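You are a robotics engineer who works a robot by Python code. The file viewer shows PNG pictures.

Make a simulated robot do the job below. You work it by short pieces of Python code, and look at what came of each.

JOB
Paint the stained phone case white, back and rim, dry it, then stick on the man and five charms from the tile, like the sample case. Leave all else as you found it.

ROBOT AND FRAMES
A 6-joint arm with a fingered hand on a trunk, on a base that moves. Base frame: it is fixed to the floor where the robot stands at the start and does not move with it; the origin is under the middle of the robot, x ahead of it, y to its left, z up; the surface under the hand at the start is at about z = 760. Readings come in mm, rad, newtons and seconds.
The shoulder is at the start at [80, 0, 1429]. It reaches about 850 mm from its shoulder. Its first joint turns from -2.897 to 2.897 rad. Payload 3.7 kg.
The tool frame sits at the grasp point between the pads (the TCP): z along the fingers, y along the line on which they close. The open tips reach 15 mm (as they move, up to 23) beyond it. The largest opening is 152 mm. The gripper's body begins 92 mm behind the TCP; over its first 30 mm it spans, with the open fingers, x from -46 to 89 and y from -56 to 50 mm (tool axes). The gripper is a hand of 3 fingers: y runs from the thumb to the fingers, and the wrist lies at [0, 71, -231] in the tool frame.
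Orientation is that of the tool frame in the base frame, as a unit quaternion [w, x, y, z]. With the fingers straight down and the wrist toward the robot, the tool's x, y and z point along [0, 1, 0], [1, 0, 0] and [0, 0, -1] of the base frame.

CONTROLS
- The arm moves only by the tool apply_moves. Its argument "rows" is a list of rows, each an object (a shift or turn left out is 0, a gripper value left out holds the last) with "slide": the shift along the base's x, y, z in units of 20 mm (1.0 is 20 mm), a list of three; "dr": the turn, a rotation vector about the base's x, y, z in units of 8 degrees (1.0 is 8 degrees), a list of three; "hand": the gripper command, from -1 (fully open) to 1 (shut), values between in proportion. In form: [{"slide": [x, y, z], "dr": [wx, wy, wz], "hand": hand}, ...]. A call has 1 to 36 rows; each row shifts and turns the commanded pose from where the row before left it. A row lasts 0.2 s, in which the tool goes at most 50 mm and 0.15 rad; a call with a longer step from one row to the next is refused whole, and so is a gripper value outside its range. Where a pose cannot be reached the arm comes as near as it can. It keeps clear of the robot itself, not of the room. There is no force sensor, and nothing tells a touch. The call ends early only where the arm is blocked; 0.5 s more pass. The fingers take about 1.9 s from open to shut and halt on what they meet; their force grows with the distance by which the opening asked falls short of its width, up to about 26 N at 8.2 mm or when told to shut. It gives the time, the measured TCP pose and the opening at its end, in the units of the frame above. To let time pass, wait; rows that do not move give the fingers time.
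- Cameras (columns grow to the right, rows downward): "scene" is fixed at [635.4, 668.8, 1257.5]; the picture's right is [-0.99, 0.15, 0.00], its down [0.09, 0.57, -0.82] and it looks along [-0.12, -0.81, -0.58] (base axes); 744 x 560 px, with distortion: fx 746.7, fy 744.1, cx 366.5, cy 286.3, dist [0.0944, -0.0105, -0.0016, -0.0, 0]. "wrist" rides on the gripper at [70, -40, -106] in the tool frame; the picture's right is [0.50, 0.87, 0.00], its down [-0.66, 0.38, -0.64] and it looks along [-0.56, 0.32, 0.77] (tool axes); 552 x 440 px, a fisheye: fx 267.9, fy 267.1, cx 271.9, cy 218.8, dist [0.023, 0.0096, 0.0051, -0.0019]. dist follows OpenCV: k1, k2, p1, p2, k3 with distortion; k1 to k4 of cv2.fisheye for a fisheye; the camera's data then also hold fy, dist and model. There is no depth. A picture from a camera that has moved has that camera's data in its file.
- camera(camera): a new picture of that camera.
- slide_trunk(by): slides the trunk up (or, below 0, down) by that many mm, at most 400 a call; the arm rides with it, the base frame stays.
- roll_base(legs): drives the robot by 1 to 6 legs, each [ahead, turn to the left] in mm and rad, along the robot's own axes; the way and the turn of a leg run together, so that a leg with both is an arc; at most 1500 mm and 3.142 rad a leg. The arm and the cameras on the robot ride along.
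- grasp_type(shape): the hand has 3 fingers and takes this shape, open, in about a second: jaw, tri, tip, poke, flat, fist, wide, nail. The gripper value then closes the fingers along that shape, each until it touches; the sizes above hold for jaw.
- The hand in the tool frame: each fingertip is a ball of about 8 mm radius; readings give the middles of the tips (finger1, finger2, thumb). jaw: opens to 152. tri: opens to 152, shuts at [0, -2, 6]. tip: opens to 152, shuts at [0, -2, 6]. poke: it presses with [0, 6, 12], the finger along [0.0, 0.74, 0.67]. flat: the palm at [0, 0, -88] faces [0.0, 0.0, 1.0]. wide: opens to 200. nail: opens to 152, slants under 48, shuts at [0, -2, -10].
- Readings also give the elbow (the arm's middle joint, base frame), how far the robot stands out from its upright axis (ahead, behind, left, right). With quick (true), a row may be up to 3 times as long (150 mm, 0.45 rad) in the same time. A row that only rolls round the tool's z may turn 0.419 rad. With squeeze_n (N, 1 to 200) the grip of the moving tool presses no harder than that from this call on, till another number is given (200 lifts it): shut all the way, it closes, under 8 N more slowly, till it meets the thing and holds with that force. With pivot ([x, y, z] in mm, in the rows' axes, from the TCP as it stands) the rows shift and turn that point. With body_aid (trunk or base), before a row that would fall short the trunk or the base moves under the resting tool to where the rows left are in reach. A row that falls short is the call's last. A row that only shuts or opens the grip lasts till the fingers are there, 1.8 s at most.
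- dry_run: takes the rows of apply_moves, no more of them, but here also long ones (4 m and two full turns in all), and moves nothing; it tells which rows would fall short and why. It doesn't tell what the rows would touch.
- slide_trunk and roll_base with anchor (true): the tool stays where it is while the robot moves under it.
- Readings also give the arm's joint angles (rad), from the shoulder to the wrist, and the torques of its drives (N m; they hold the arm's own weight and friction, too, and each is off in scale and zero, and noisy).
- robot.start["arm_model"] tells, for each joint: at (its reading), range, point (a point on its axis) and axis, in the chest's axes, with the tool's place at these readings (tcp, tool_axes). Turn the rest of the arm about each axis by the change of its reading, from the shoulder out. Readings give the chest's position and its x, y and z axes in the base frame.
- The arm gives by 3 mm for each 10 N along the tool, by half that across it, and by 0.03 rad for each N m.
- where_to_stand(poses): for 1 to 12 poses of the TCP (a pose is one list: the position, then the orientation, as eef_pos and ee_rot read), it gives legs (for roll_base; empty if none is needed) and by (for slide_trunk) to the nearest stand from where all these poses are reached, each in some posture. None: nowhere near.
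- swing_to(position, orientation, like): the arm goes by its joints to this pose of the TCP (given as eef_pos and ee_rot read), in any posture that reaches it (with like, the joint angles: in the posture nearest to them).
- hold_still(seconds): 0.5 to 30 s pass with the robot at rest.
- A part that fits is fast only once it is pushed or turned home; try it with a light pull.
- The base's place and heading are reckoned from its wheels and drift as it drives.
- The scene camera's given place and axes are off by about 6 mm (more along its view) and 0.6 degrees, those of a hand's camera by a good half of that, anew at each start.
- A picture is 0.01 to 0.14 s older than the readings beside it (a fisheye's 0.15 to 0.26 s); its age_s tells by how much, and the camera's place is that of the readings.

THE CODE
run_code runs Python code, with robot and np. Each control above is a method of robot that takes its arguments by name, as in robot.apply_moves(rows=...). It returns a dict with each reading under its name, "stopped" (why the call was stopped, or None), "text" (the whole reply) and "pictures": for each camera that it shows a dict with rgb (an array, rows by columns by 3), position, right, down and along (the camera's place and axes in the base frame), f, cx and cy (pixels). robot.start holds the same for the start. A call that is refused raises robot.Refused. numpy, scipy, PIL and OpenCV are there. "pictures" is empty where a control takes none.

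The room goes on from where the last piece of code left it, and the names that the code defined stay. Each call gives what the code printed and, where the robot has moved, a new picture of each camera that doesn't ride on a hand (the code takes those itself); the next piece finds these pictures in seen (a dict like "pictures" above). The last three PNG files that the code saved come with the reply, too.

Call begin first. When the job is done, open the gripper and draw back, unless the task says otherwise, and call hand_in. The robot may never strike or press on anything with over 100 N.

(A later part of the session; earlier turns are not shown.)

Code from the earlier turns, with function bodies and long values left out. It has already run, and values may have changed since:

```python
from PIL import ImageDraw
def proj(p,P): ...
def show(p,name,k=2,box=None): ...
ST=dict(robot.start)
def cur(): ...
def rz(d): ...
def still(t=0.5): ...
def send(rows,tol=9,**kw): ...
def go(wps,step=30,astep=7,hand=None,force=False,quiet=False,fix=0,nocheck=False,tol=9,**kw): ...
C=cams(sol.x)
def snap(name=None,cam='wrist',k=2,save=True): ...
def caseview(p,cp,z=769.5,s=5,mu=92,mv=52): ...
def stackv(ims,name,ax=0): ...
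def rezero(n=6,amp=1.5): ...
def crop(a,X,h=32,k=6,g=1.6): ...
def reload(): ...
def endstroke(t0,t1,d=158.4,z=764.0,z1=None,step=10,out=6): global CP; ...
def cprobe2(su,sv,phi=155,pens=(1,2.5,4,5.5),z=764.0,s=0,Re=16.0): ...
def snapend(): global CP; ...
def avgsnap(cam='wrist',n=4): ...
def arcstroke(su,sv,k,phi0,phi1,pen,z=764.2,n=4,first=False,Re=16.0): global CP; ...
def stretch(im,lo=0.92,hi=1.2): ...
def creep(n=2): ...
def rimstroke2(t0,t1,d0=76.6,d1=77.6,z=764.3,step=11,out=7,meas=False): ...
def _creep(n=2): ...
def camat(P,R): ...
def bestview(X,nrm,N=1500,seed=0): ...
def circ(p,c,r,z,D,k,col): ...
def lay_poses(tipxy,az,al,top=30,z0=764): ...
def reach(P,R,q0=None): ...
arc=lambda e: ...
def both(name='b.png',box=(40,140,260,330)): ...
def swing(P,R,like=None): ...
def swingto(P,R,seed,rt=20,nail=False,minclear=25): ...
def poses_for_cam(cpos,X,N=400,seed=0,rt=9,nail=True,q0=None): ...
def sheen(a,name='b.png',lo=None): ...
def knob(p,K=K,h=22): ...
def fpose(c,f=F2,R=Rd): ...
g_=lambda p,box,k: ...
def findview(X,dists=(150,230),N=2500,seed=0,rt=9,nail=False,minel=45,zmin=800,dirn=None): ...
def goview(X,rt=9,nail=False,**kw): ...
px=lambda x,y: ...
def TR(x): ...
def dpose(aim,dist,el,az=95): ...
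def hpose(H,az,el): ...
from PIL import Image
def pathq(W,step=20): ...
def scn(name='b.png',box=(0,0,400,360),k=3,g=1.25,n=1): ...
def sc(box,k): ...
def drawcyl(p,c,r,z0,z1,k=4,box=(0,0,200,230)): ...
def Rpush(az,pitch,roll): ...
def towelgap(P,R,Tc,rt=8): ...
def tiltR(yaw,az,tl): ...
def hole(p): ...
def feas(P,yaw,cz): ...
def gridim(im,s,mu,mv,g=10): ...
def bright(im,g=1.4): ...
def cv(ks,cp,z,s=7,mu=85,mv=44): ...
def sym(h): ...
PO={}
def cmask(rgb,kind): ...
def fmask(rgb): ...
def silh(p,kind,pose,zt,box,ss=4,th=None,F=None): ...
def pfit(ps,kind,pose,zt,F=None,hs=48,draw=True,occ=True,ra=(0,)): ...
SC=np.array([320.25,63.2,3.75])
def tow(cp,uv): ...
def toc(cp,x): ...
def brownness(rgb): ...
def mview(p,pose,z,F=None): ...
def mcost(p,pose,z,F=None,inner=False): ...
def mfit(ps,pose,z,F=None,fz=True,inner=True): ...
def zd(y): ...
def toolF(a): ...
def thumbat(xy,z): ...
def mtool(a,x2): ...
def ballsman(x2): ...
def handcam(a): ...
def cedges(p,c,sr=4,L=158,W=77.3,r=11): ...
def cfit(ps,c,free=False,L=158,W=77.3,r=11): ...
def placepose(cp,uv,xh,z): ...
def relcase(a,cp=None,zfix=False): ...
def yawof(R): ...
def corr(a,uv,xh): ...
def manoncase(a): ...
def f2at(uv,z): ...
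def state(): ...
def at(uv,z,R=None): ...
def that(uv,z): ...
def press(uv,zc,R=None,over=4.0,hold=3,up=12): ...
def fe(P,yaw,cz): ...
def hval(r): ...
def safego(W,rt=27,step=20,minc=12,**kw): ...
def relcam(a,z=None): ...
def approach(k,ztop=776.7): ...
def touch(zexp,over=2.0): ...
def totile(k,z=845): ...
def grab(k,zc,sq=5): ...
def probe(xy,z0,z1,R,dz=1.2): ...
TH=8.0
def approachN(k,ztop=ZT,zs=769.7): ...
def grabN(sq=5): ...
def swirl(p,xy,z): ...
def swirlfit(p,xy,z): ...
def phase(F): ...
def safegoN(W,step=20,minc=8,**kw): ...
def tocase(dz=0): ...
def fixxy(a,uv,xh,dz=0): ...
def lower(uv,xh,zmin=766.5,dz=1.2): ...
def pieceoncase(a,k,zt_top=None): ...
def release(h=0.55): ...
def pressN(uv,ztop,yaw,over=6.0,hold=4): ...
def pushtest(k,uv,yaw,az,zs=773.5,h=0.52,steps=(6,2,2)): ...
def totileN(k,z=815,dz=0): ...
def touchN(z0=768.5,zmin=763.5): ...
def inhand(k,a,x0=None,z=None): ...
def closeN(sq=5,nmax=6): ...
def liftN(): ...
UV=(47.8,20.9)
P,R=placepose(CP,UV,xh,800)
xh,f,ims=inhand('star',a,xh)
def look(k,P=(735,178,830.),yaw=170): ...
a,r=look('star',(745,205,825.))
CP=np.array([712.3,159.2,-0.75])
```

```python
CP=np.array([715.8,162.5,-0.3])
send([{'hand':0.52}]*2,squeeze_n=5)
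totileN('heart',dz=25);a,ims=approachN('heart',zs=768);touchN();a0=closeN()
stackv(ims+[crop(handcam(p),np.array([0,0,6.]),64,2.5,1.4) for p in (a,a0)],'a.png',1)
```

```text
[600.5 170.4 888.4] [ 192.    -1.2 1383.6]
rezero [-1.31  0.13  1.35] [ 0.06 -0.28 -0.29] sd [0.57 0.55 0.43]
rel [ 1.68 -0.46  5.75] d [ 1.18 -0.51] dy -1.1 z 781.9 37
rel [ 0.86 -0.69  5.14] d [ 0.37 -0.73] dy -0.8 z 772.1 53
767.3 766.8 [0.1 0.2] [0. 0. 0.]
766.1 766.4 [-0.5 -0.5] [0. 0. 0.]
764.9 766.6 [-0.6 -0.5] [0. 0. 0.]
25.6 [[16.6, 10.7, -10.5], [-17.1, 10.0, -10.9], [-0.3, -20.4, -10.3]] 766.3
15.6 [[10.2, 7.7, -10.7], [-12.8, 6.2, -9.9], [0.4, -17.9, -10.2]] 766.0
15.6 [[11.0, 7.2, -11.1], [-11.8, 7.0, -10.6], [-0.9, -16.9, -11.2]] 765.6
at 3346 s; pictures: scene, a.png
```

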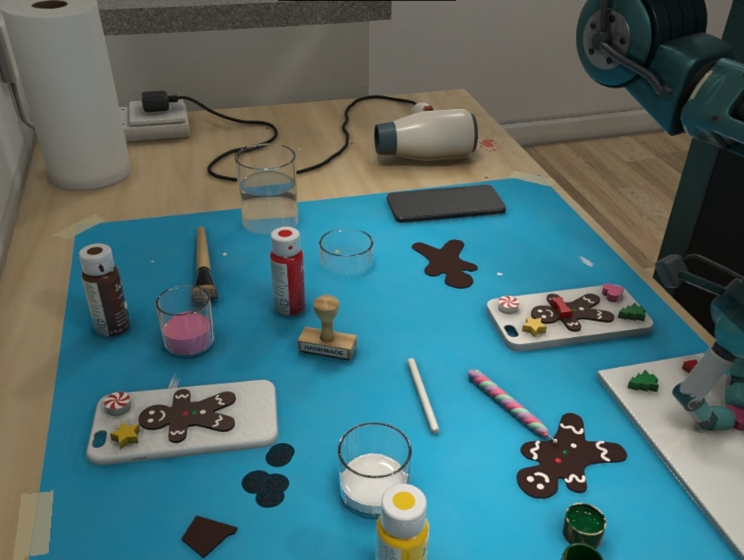

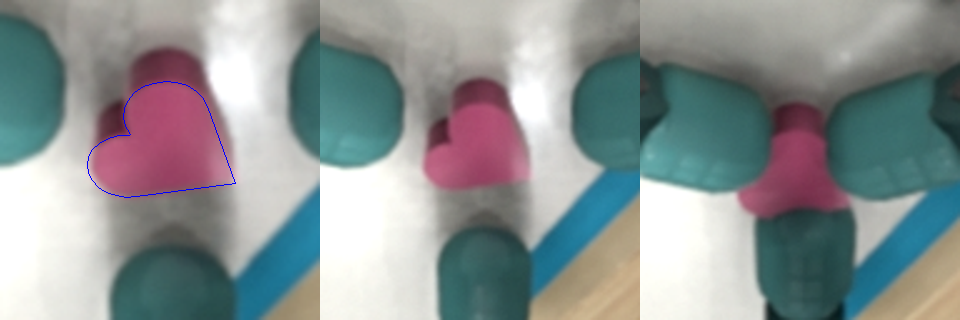

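```python
a=liftN();xh,f,ims=inhand('heart',a,z=10.5);print(xh,f)
stackv(ims+[crop(handcam(p),np.array([0,0,6.]),64,2.5,1.4) for p in (a0,a)],'a.png',1)
```

```text
15.3 [[11.0, 7.2, -11.1], [-11.8, 7.0, -10.6], [-0.9, -16.9, -11.2]]
[ 0.51  1.1  -5.04] 19.47464748442181
at 3348 s; pictures: scene, a.png
```

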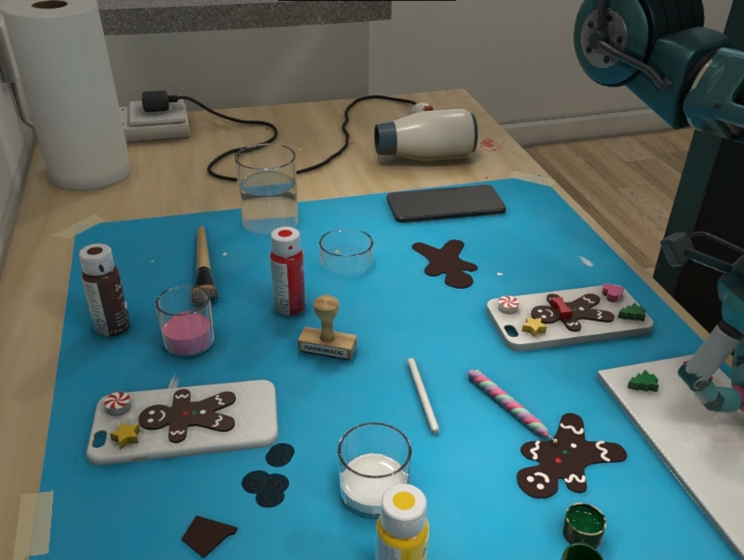

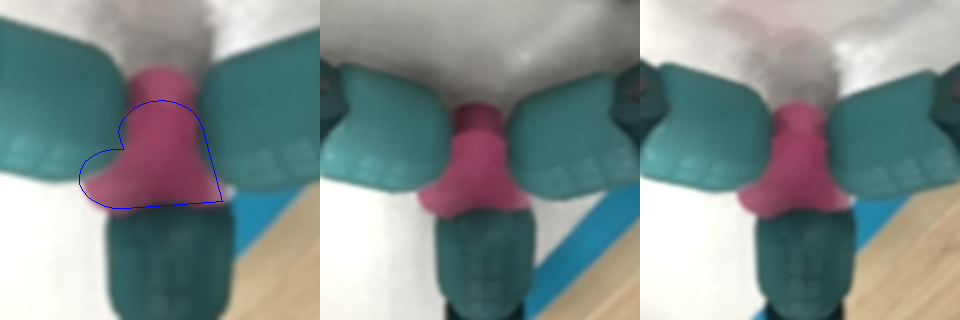

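```python
xh=np.array([0.3,1.2,-3.0]);UV=(-60.2,-19.0)
tocase(0)
P,R=placepose(CP,UV,xh,800);print(P,yawof(R))
safegoN([(np.array([650,150,845.]),zd(180)),(P,R)],step=14,quiet=True);rezero(4)
go([(P-[0,0,17],R)],step=5,quiet=True)
still();a=avgsnap(n=3);print(inhand('heart',a,xh,z=10.5)[:2])
a=fixxy(a,UV,xh,-5);a=fixxy(a,UV,xh,-4);a=lower(UV,xh,769.0);show(a,'a.png',2.4)
```

```text
[655.26 142.6  800.  ] 182.69999999999996
rezero [ 0.44  0.25 -1.25] [-0.14  0.02  0.14] sd [0.39 0.42 0.5 ]
(array([0.29, 0.56, 9.89]), np.float64(43.26668123924419))
now [-61.5 -20.3  -0.1] zt 784.6 92 0.08
now [-60.3 -18.4  -0.1] zt 779.7 94 0.08
772.8 775.1 zt 774.7 [-59.4 -18.5  -0.1] [-0.1 -0.1] [-11.1, -11.0, -10.5]
771.6 773.9 zt 773.5 [-59.4 -18.4  -0.1] [ 0.2 -0.2] [-10.1, -11.0, -10.5]
770.4 771.7 zt 772.2 [-59.4 -18.4  -0.1] [-0.3 -0.4] [-9.8, -11.0, -10.5]
769.2 771.5 zt 771.2 [-59.6 -18.4  -0.1] [-0.5 -0.2] [-10.5, -9.8, -10.5]
at 3368 s; pictures: scene, a.png
```

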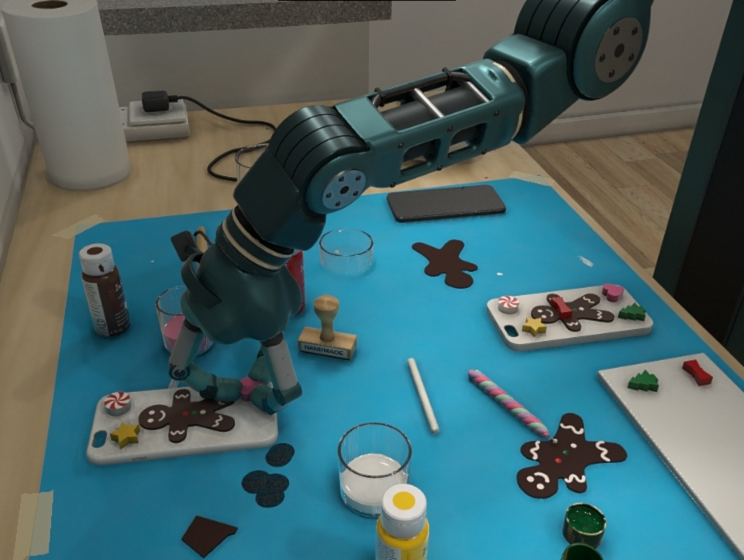

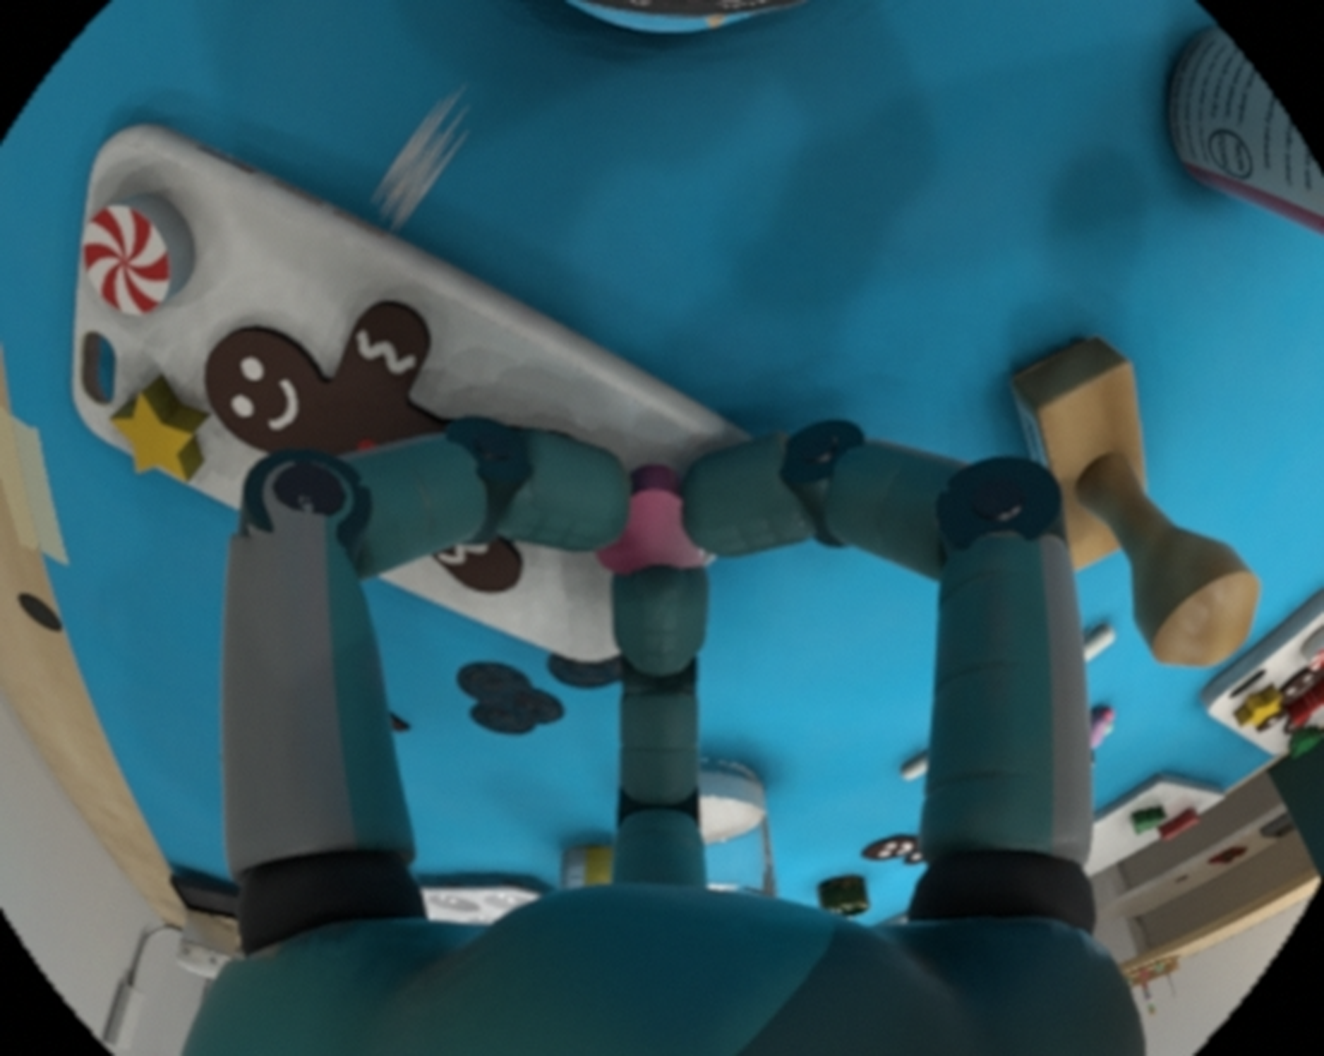

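```python
send([{'slide':[-0.5/20,-0.5/20,-0.7/20]}]);release(0.62)
a,r=look('heart',(665,185,825.),178);stackv([bright(a['rgb'])[:320,60:460].repeat(3,0).repeat(3,1)],'a.png');stackv(r[2],'b.png')
```

```text
[[18.8, 10.4, -9.5], [-19.0, 11.9, -9.9], [-0.4, -23.3, -9.9]]
heart [-61.4 -19.    4.2] case [722.6 163.1  -0.2] man [-0.7  0.6 -1.2] 23
at 3375 s; pictures: scene, a.png, b.png
```

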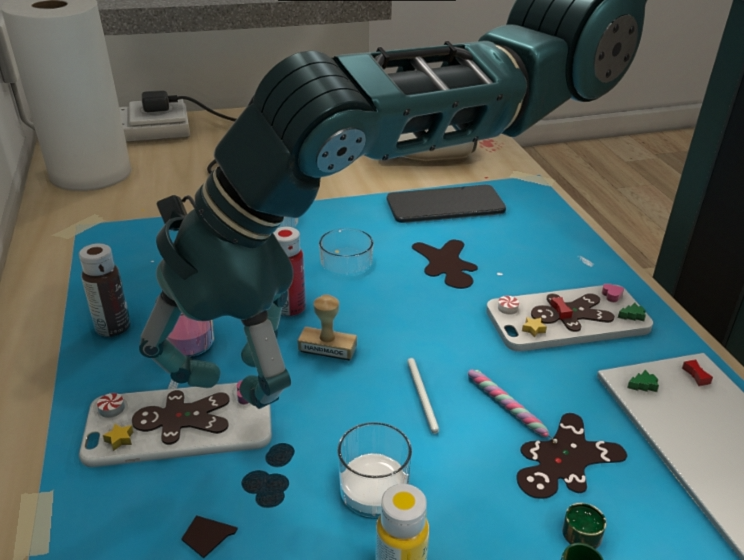

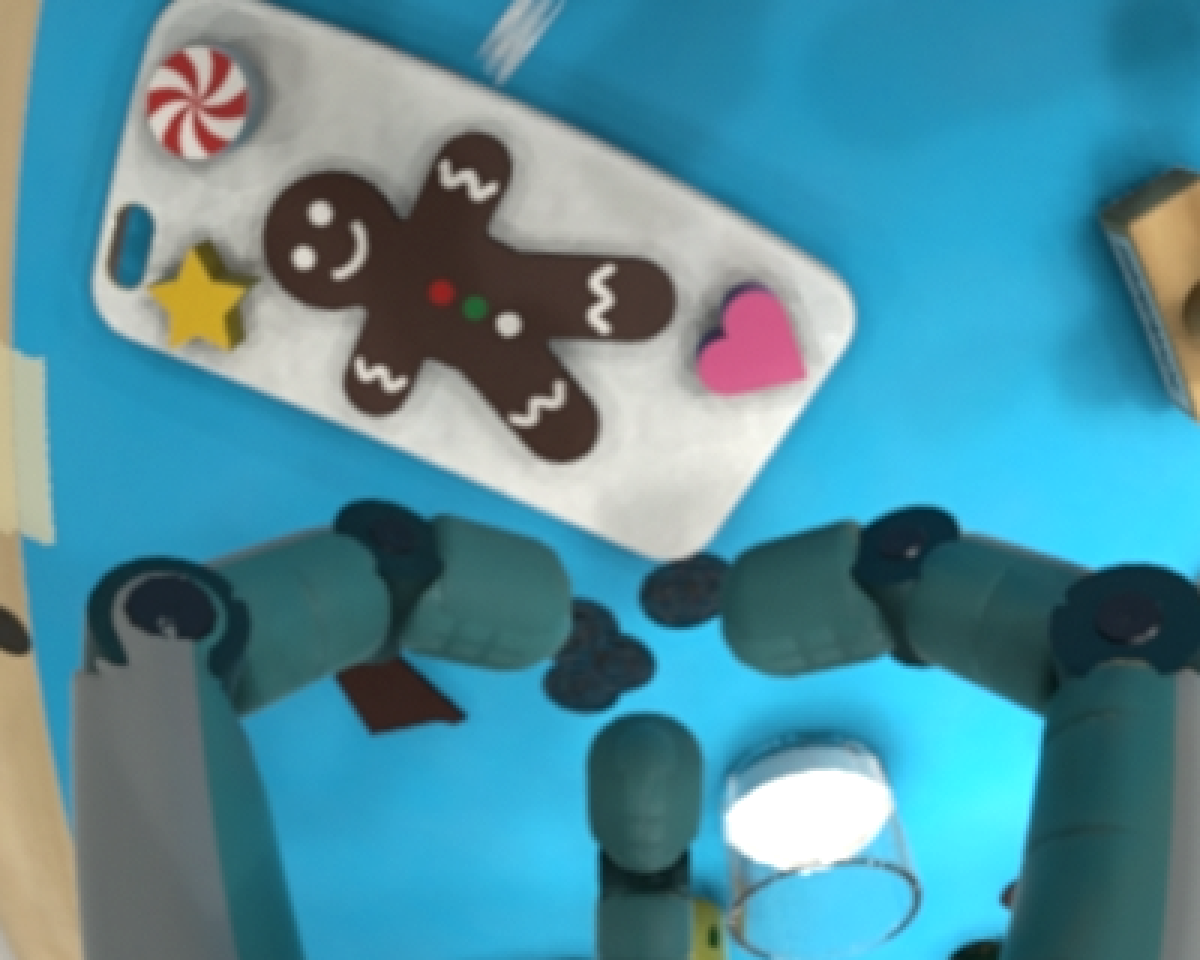

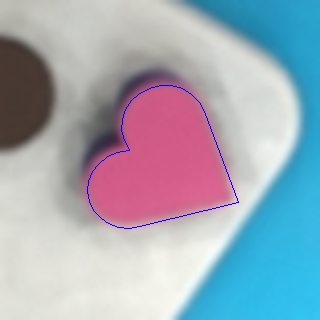

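```python
CP=np.array([722.4,163.0,-0.25])
send([{'hand':1.0}]*2,squeeze_n=15);send([{'hand':1.0}])
a1=pressN((-61.0,-19.0),777.8,178)
pushtest('heart',(-61.4,-19.0),178,178,zs=774.3,steps=(10,2.5,3))
```

```text
rezero [ 0.31 -0.54  1.1 ] [-0.   -0.   -0.11] sd [0.91 0.53 0.19]
off [0.1 0.7]
cmd 770.8 [661.5 145.  775.1] [-3.6 -2.7] [[5.8, 4.4, -11.4], [-5.8, 2.4, -11.0], [-0.3, -5.7, -10.7]]
0 piece [-61.6 -18.5  -1.7] hand on case [-60.9 -19.8] case [722.9 164.5  -0.1]
10 piece [-60.9 -18.6  -4.9] hand on case [-70.8 -18.7] case [722.3 164.1  -0. ]
2.5 piece [-60.6 -18.5  -4. ] hand on case [-71.7 -18.3] case [720.7 165.1  -0.3]
3 piece [-60.7 -18.6  -3.1] hand on case [-71.7 -18.3] case [718.7 163.6  -0.7]
at 3400 s; pictures: scene, a.png
```

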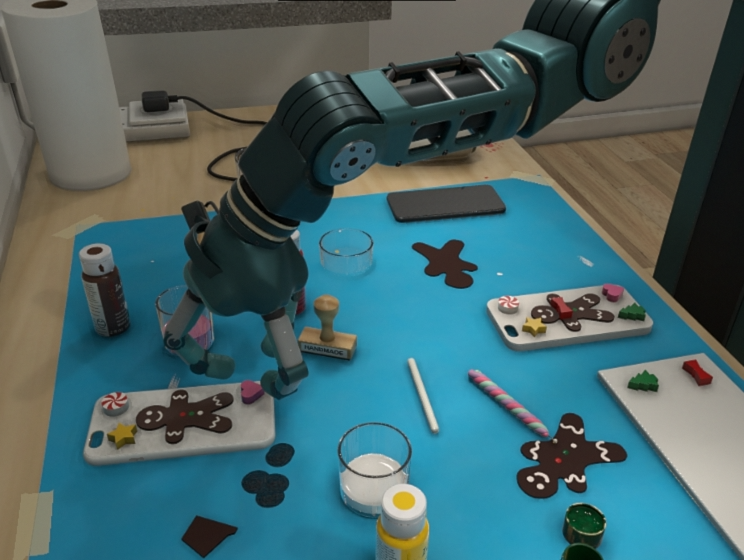

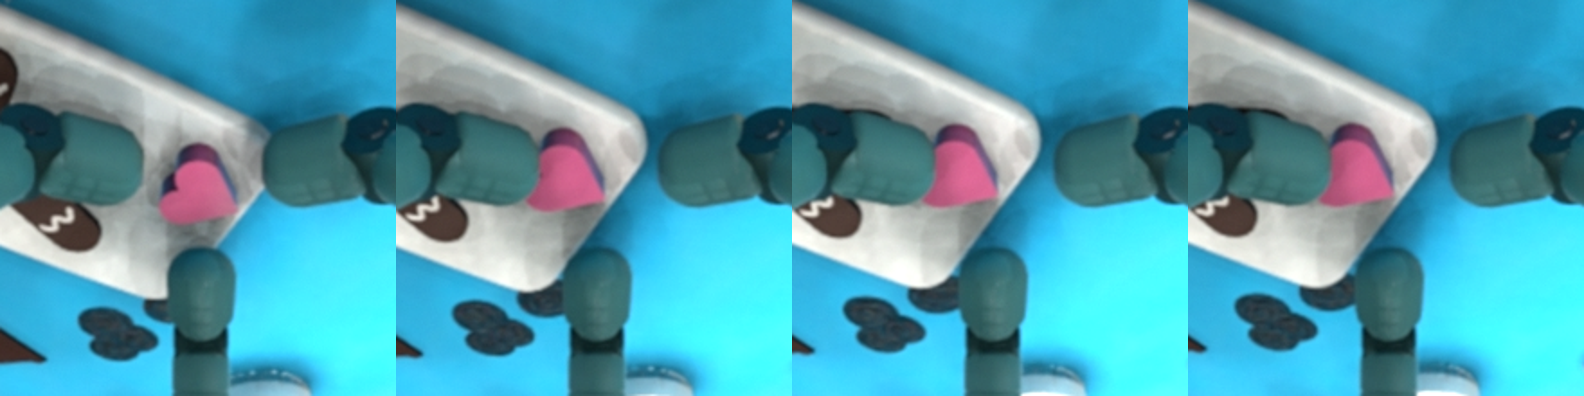

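```python
CP=np.array([718.6,164.0,-0.6])
send([{'hand':0.58}]*2,squeeze_n=5);print(ST['fingertips'])
totileN('bow',z=812,dz=0);a,ims=approachN('bow',zs=768);touchN();a1=snap();a0=closeN()
stackv(ims+[crop(handcam(p),np.array([0,0,6.]),64,2.5,1.4) for p in (a1,a0)],'a.png',1)
```

```text
[[21.1, 11.2, -10.0], [-20.6, 12.1, -10.2], [0.2, -25.3, -10.2]]
rezero [ 0.74  0.74 -0.2 ] [0.07 0.17 0.09] sd [0.57 0.7  0.97]
rel [ 5.94 -0.38  4.87] d [ 1.96 -0.72] dy -3.1 z 781.2 248
rel [3.07 1.   9.7 ] d [-0.87  0.33] dy 4.9 z 773.2 146
767.3 768.7 [-1.2 -0.4] [0. 0. 0.]
766.1 768.2 [-0.9 -1.4] [0. 0. 0.]
17.2 [[11.7, 6.9, -11.3], [-12.9, 6.9, -11.2], [-0.2, -17.2, -11.3]] 764.9
13.9 [[10.9, 6.2, -11.0], [-13.0, 6.6, -10.5], [-0.1, -15.8, -9.7]] 765.1
12.9 [[9.2, 5.4, -11.5], [-11.8, 6.4, -10.2], [-0.1, -15.8, -9.7]] 765.2
12.4 [[9.2, 5.4, -11.5], [-11.8, 6.4, -10.2], [-0.1, -15.8, -9.7]] 765.3
12.9 [[8.5, 5.3, -12.8], [-11.8, 6.4, -10.2], [-0.1, -15.8, -9.7]] 765.3
12.9 [[8.5, 5.3, -12.8], [-11.8, 6.4, -10.2], [-0.1, -15.8, -9.7]] 765.3
at 3422 s; pictures: scene, a.png
```

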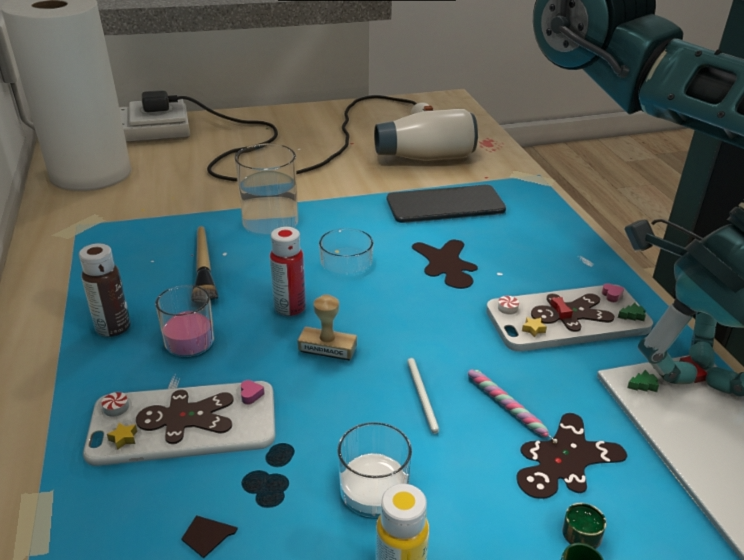

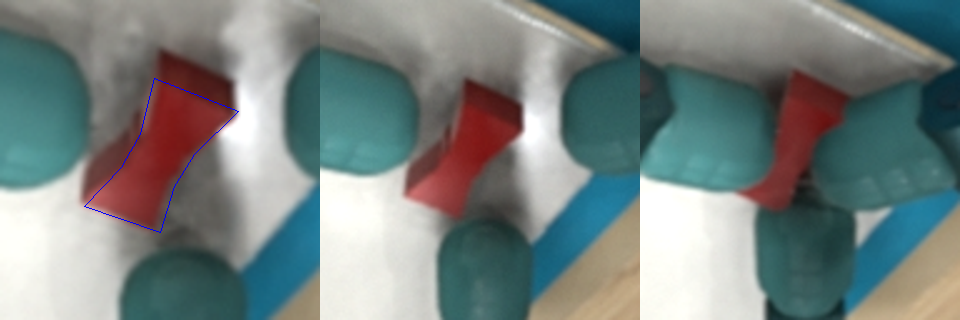

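```python
a=liftN();xh,f,ims=inhand('bow',a,np.array([0.,-2,5]),z=10.5);print(xh,f)
s=avgsnap('scene',3)
stackv([np.hstack(ims+[crop(handcam(p),np.array([0,0,6.]),64,2.5,1.4) for p in (a0,a)]+[crop(s,cur()[0],40,4,1.5)])],'a.png',1)
```

```text
12.4 [[9.2, 6.1, -11.8], [-12.1, 7.0, -10.0], [-0.1, -15.8, -9.7]]
[ 4.68 -3.19 -6.33] 98.06339702829288
at 3424 s; pictures: scene, a.png
```

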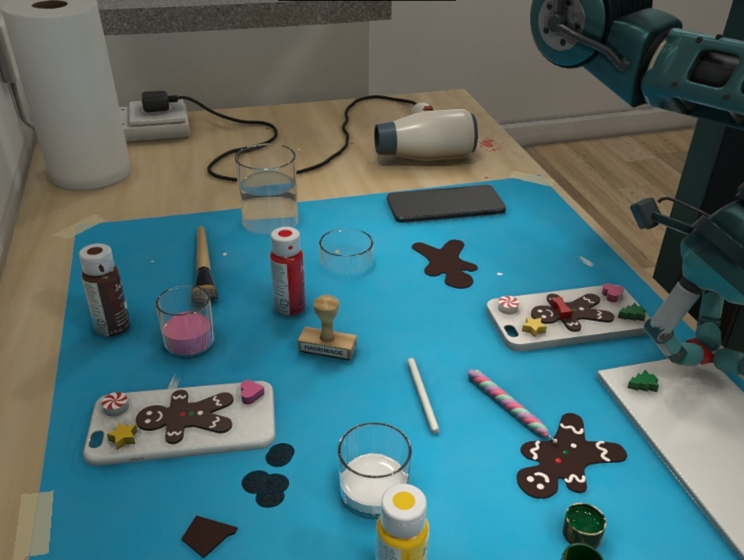

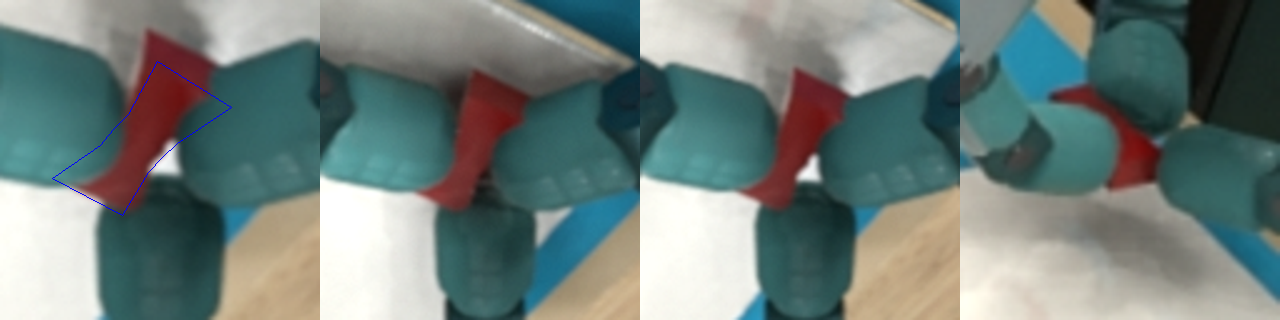

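```python
hc=handcam(a)
def drawpo(c,k,x,z,h=44,kk=9):
    u=proj(c,np.array([0,0,8.]));b=np.array([int(u[0])-h,int(u[1])-h,int(u[0])+h,int(u[1])+h])
    I=Image.fromarray(bright(c['rgb'],1.7)).crop(tuple(b)).resize((2*h*kk,2*h*kk),Image.BICUBIC);D=ImageDraw.Draw(I)
    if x is not None:
      xy=PO[k]@rz(x[2])[:2,:2].T+x[:2]
      for zz,col in ((z,(0,0,255)),(z-TH,(255,255,0))):
        U=(proj(c,np.c_[xy,np.full(len(xy),zz)])-b[:2]+.5)*kk;D.line([tuple(u) for u in np.vstack([U,U[:1]])],fill=col)
    return np.array(I)
stackv([drawpo(hc,'bow',None,0),drawpo(hc,'bow',np.array([4.0,-3.2,-1.0]),10.5)],'a.png',1)
```

```text
at 3424 s; pictures: a.png
```

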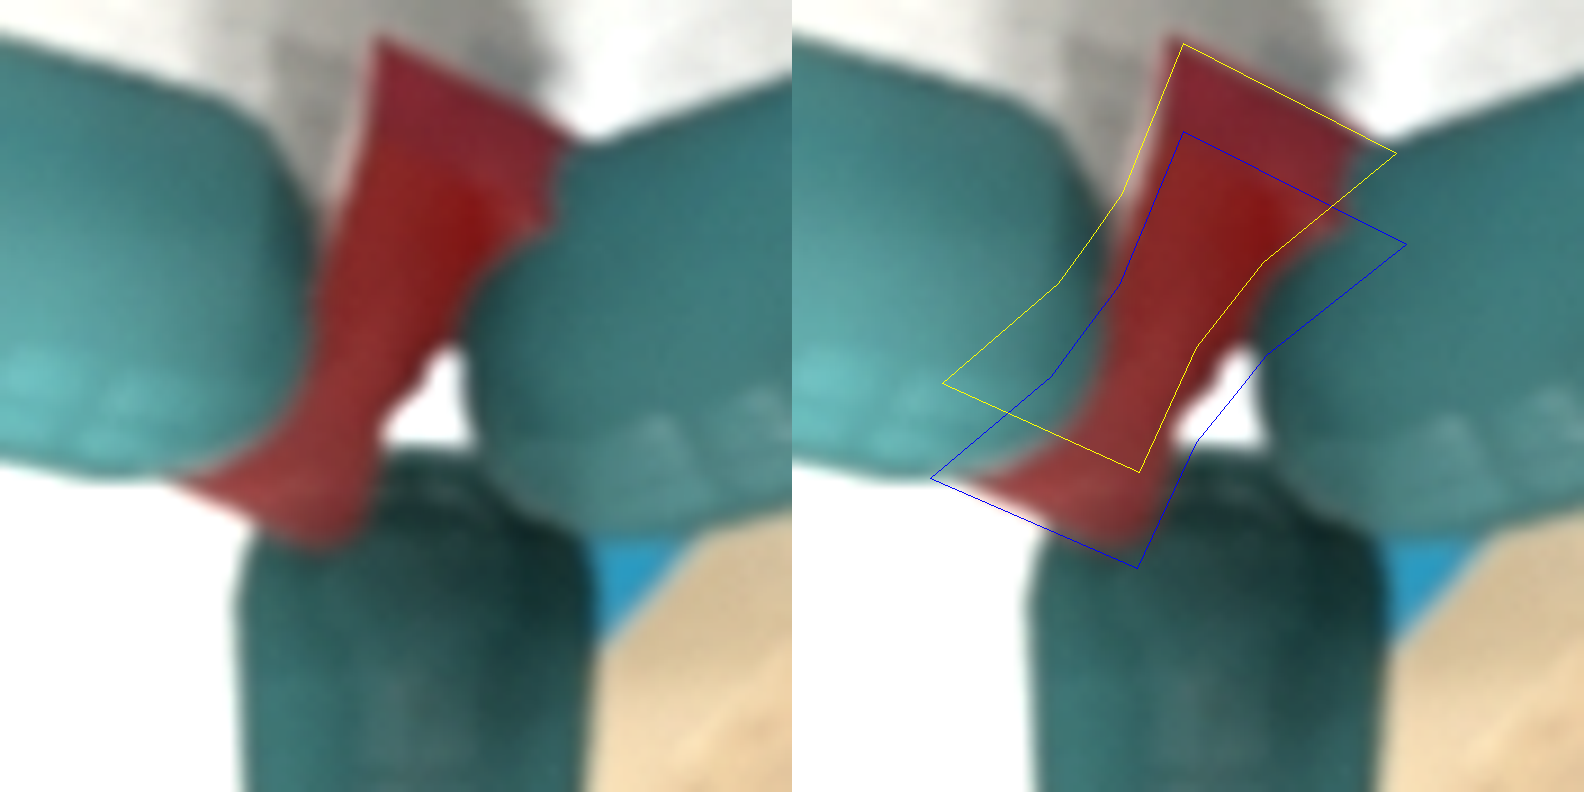

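```python
xh=np.array([4.6,-3.6,0.5]);UV=(8.1,0.3)
tocase(0)
P,R=placepose(CP,UV,xh,805);print(P,yawof(R))
safegoN([(np.array([700,168,845.]),zd(178)),(P,R)],step=14,quiet=True);rezero(4)
go([(P-[0,0,19],R)],step=5,quiet=True)
still();a=avgsnap(n=3);im0=drawpo(handcam(a),'bow',xh-[0,0,1],10.5)
a=fixxy(a,UV,xh,-5);a=fixxy(a,UV,xh,-4);a=lower(UV,xh,771.5);show(a,'a.png',2.4);stackv([im0,drawpo(handcam(a),'bow',xh-[0,0,1],10.5)],'b.png',1)
```

```text
[722.17 167.9  805.  ] 178.9
rezero [-0.15  1.6   0.03] [-0.1  -0.26  0.13] sd [0.9  0.31 0.31]
now [ 7.7 -1.   0.1] zt 785.5 88 0.14
now [9.  1.2 0.1] zt 780.4 88 0.14
775.8 775.3 zt 775.3 [ 7.7 -0.5 -0.4] [-0.2  0.2] [-11.8, -10.0, -9.7]
774.6 773.4 zt 774.3 [ 7.7 -0.4 -0.4] [-0.5  0.5] [-11.8, -10.0, -9.7]
773.4 774.2 zt 773.2 [ 7.7 -0.4 -0.4] [-0.7  0.3] [-11.8, -10.0, -9.7]
772.2 772.0 zt 772.2 [ 7.8 -0.3 -0.4] [-0.7  0.3] [-11.8, -10.0, -9.7]
at 3444 s; pictures: scene, a.png, b.png
```

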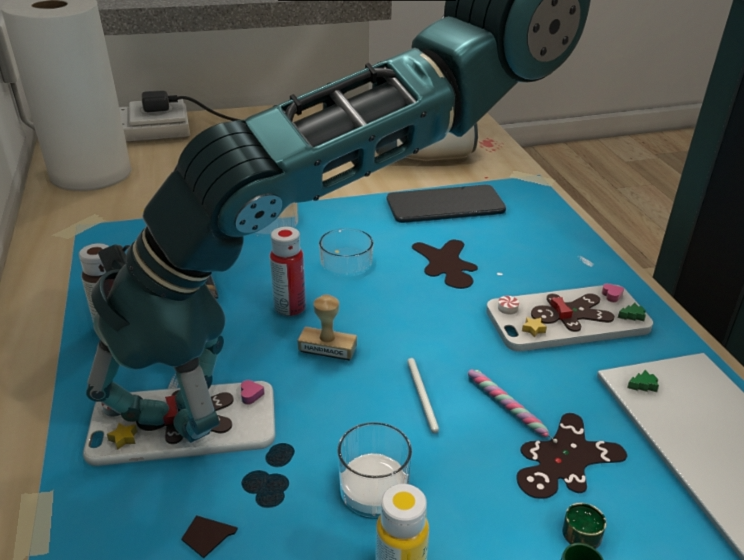

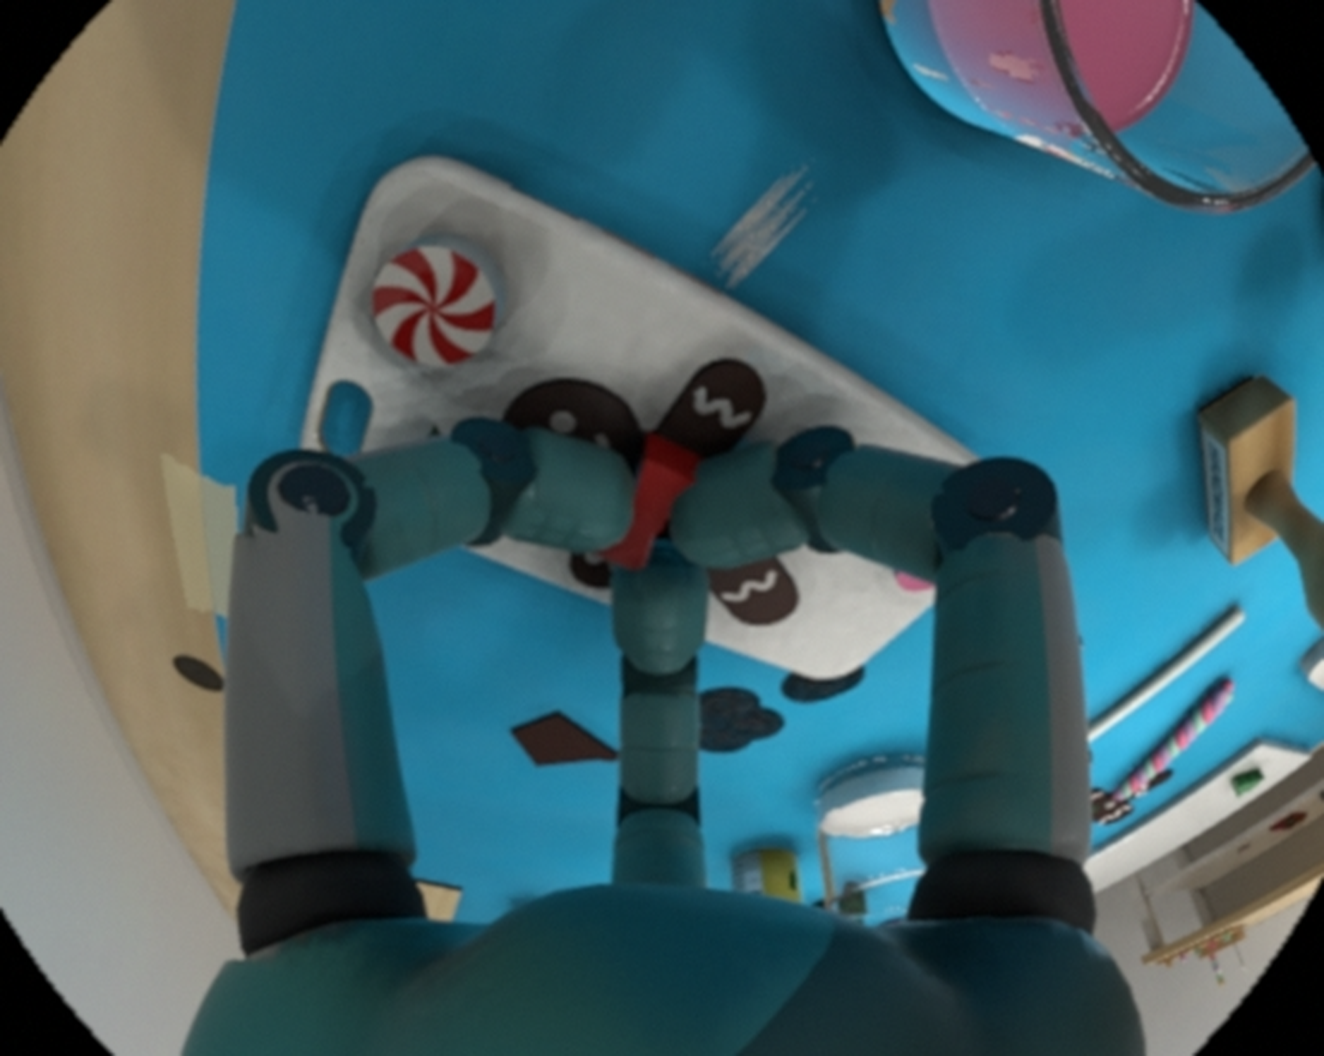

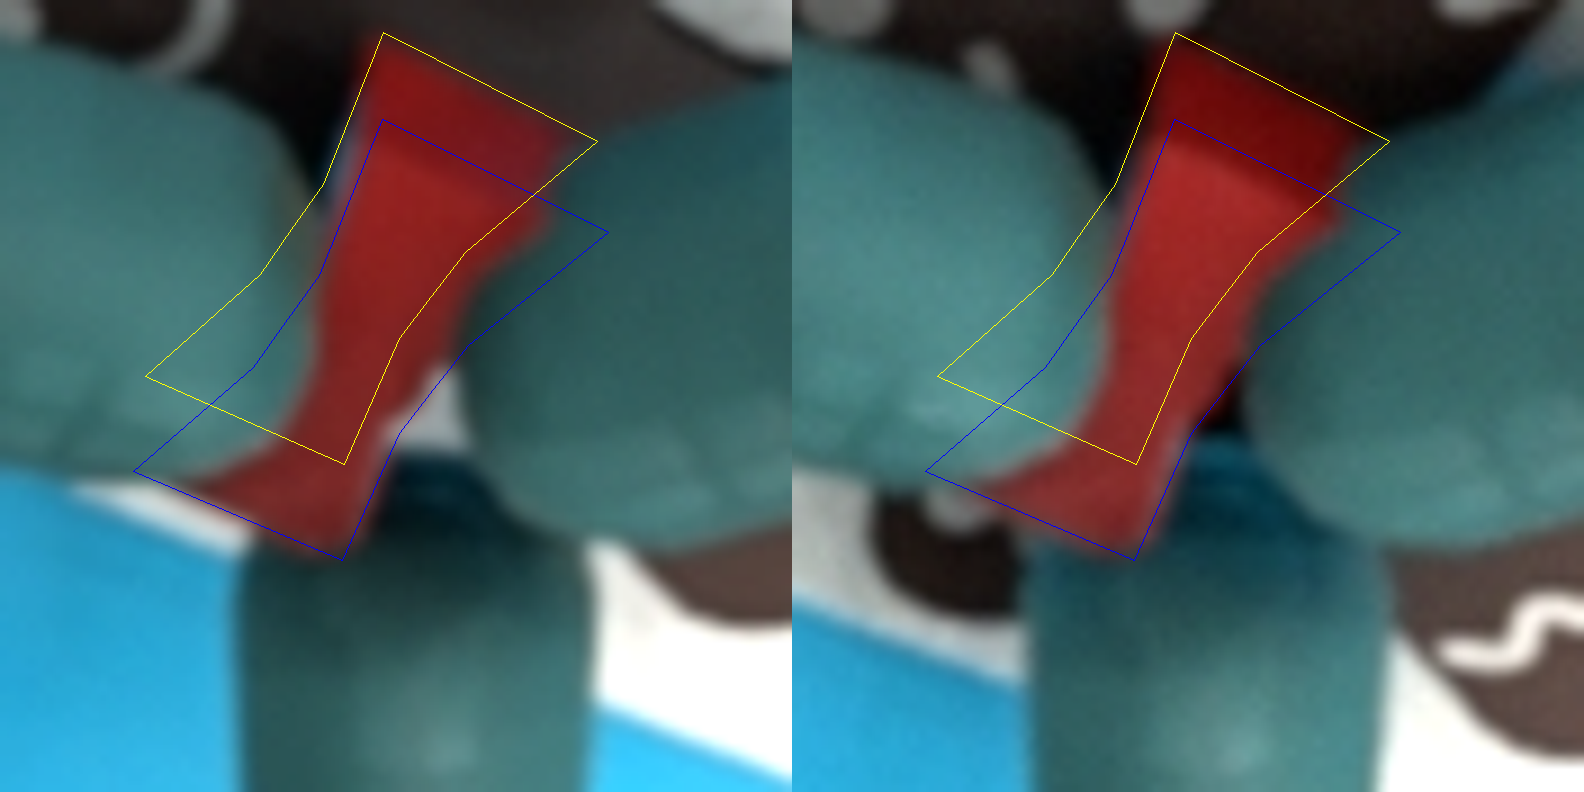

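```python
send([{'slide':[0,0.3/20,-0.5/20]}]);release(0.6)
a,r=look('bow',(700,195,828.),176);stackv([bright(a['rgb'])[:320,60:460].repeat(3,0).repeat(3,1)],'a.png');stackv(r[2],'b.png')
```

```text
[[20.0, 10.3, -9.9], [-19.3, 12.0, -9.4], [-0.4, -24.0, -9.9]]
bow [8.2 2.2 6.2] case [718.6 163.6  -1. ] man [-0.8  0.6 -1.2] 113
at 3450 s; pictures: scene, a.png, b.png
```

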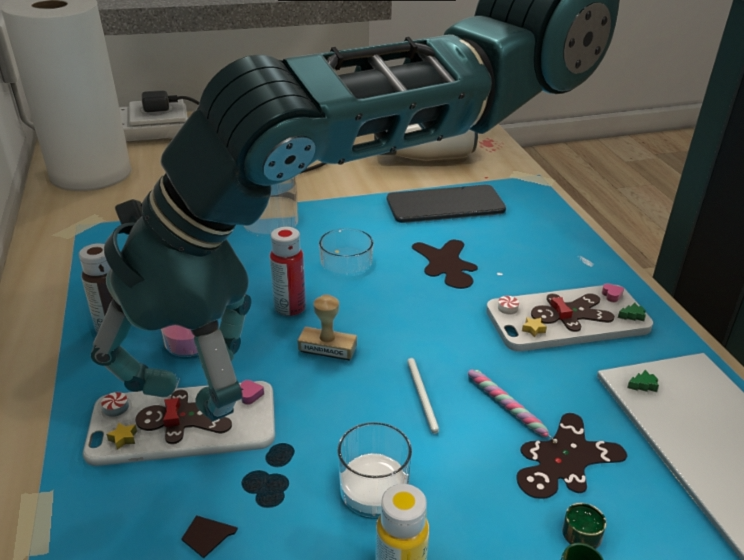

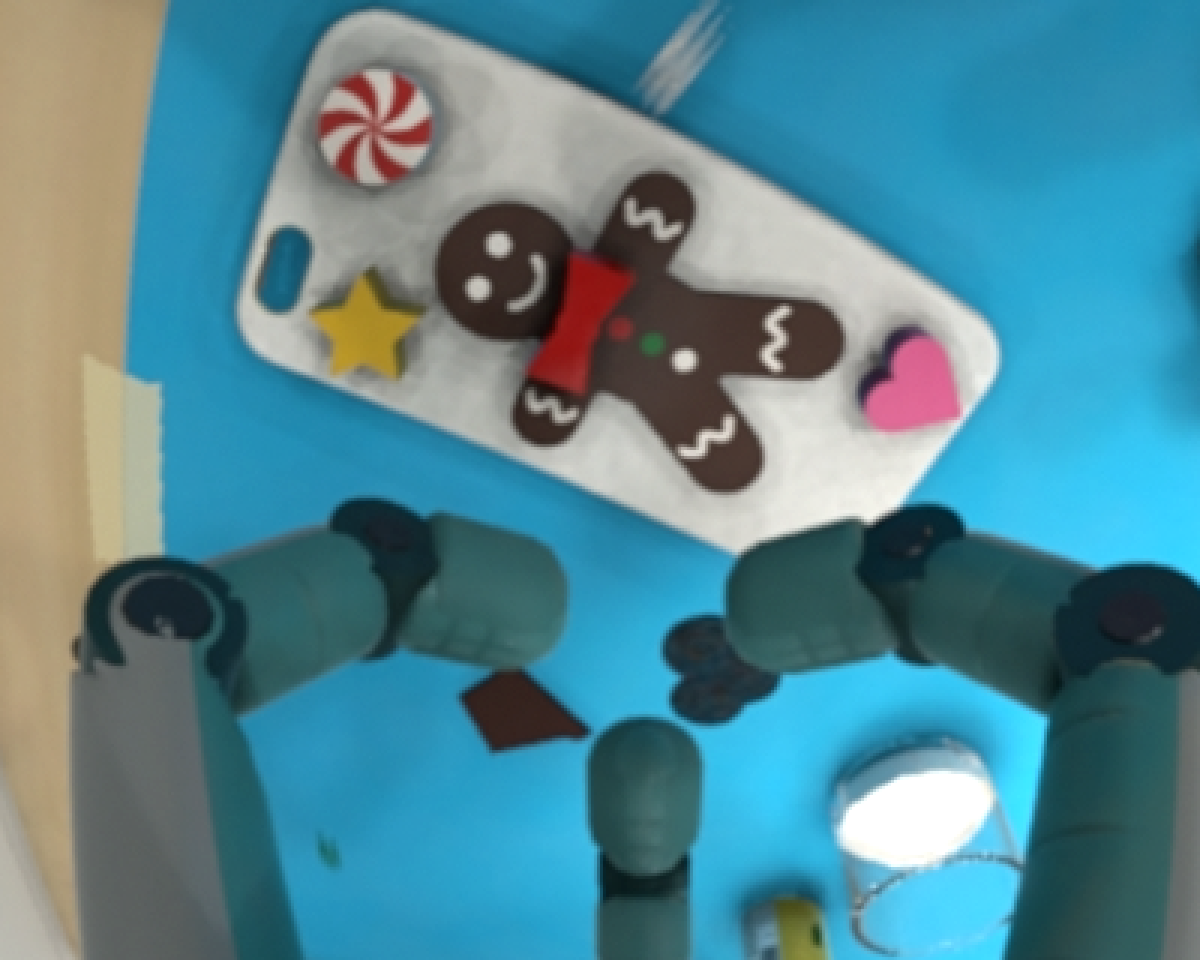

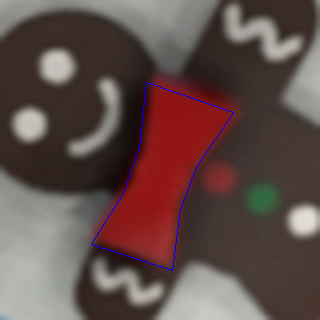

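```python
CP=np.array([718.6,163.8,-0.8]);R=zd(178);uv=(4.8,-1.0)
safegoN([at(uv,800,R),at(uv,785,R)],step=10,quiet=True);still(.5)
a=snap();c0,zt=relcase(a)[:2];d=tow(c0,uv)[:2];send([{'slide':[d[0]/40,d[1]/40,(774.6-zt)/40]}]*2);ims=[]
def st(k):
    still(.5);a=avgsnap(n=2);r=pieceoncase(a,k);c0,zt=relcase(a)[:2];print('piece',r[0].round(1),'hand on case',toc(c0,np.zeros(3))[:2].round(1),round(zt,1),'case',r[1].round(1));ims.append(r[2][0]);return r
r0=st('bow')
for i in range(4):
    send([{'slide':[0.77*1.3/20,-0.64*1.3/20,0]}]);r=st('bow')
    if r[0][2]<r0[0][2]-4 or r[0][1]<r0[0][1]-1.3: break
stackv(ims,'a.png',1)
```

```text
piece [ 6.6  0.8 11. ] hand on case [ 5.1 -0.9] 775.0 case [719.3 164.4  -0.4]
piece [ 6.4  0.6 12.8] hand on case [ 6.4 -2.8] 774.7 case [718.5 163.7  -0.4]
piece [ 6.4  0.8 12.6] hand on case [ 7.4 -2.9] 774.5 case [719.7 164.9  -0.4]
piece [ 7.3 -0.1 10.8] hand on case [ 8.2 -4. ] 774.5 case [718.9 163.9  -0.4]
piece [ 8.2 -0.5  9. ] hand on case [ 9.3 -4.1] 774.4 case [718.7 163.1  -0.4]
at 3458 s; pictures: scene, a.png
```

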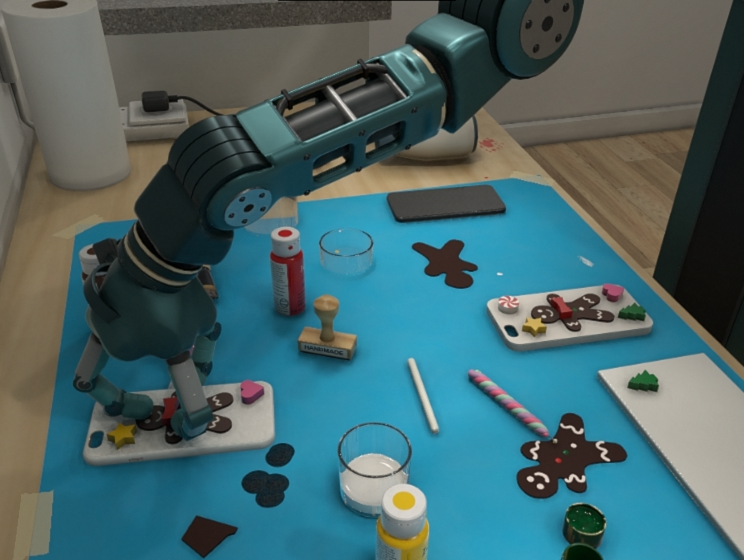

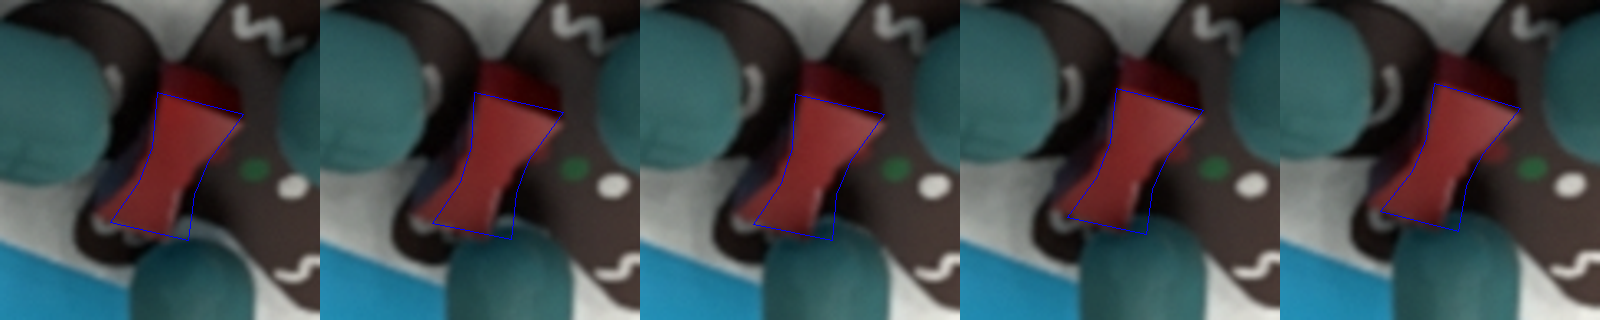

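```python
send([{'slide':[-2.5/20,2/20,0]},{'slide':[0,0,5/20]},{'slide':[0,0,10/20]},{'slide':[0,0,10/20]}])
a,r=look('bow',(700,215,828.),176)
def cmp(a,name='a.png'):
    c0,zt=relcase(a)[:2];c=relcam(a,zt)
    stackv([gridim(bright(caseview(c,c0,z,7,85,44),1.4),7,85,44) for z in (772.4,778.5)]+[gridim(bright(caseview(C['c1'],SC,778.9,7,85,44),1.2),7,85,44)],name,1)
cmp(a)
```

```text
bow [9.7 0.  2.9] case [718.7 163.4  -0.9] man [-0.8  0.5 -1.3] 127
at 3461 s; pictures: scene, a.png
```

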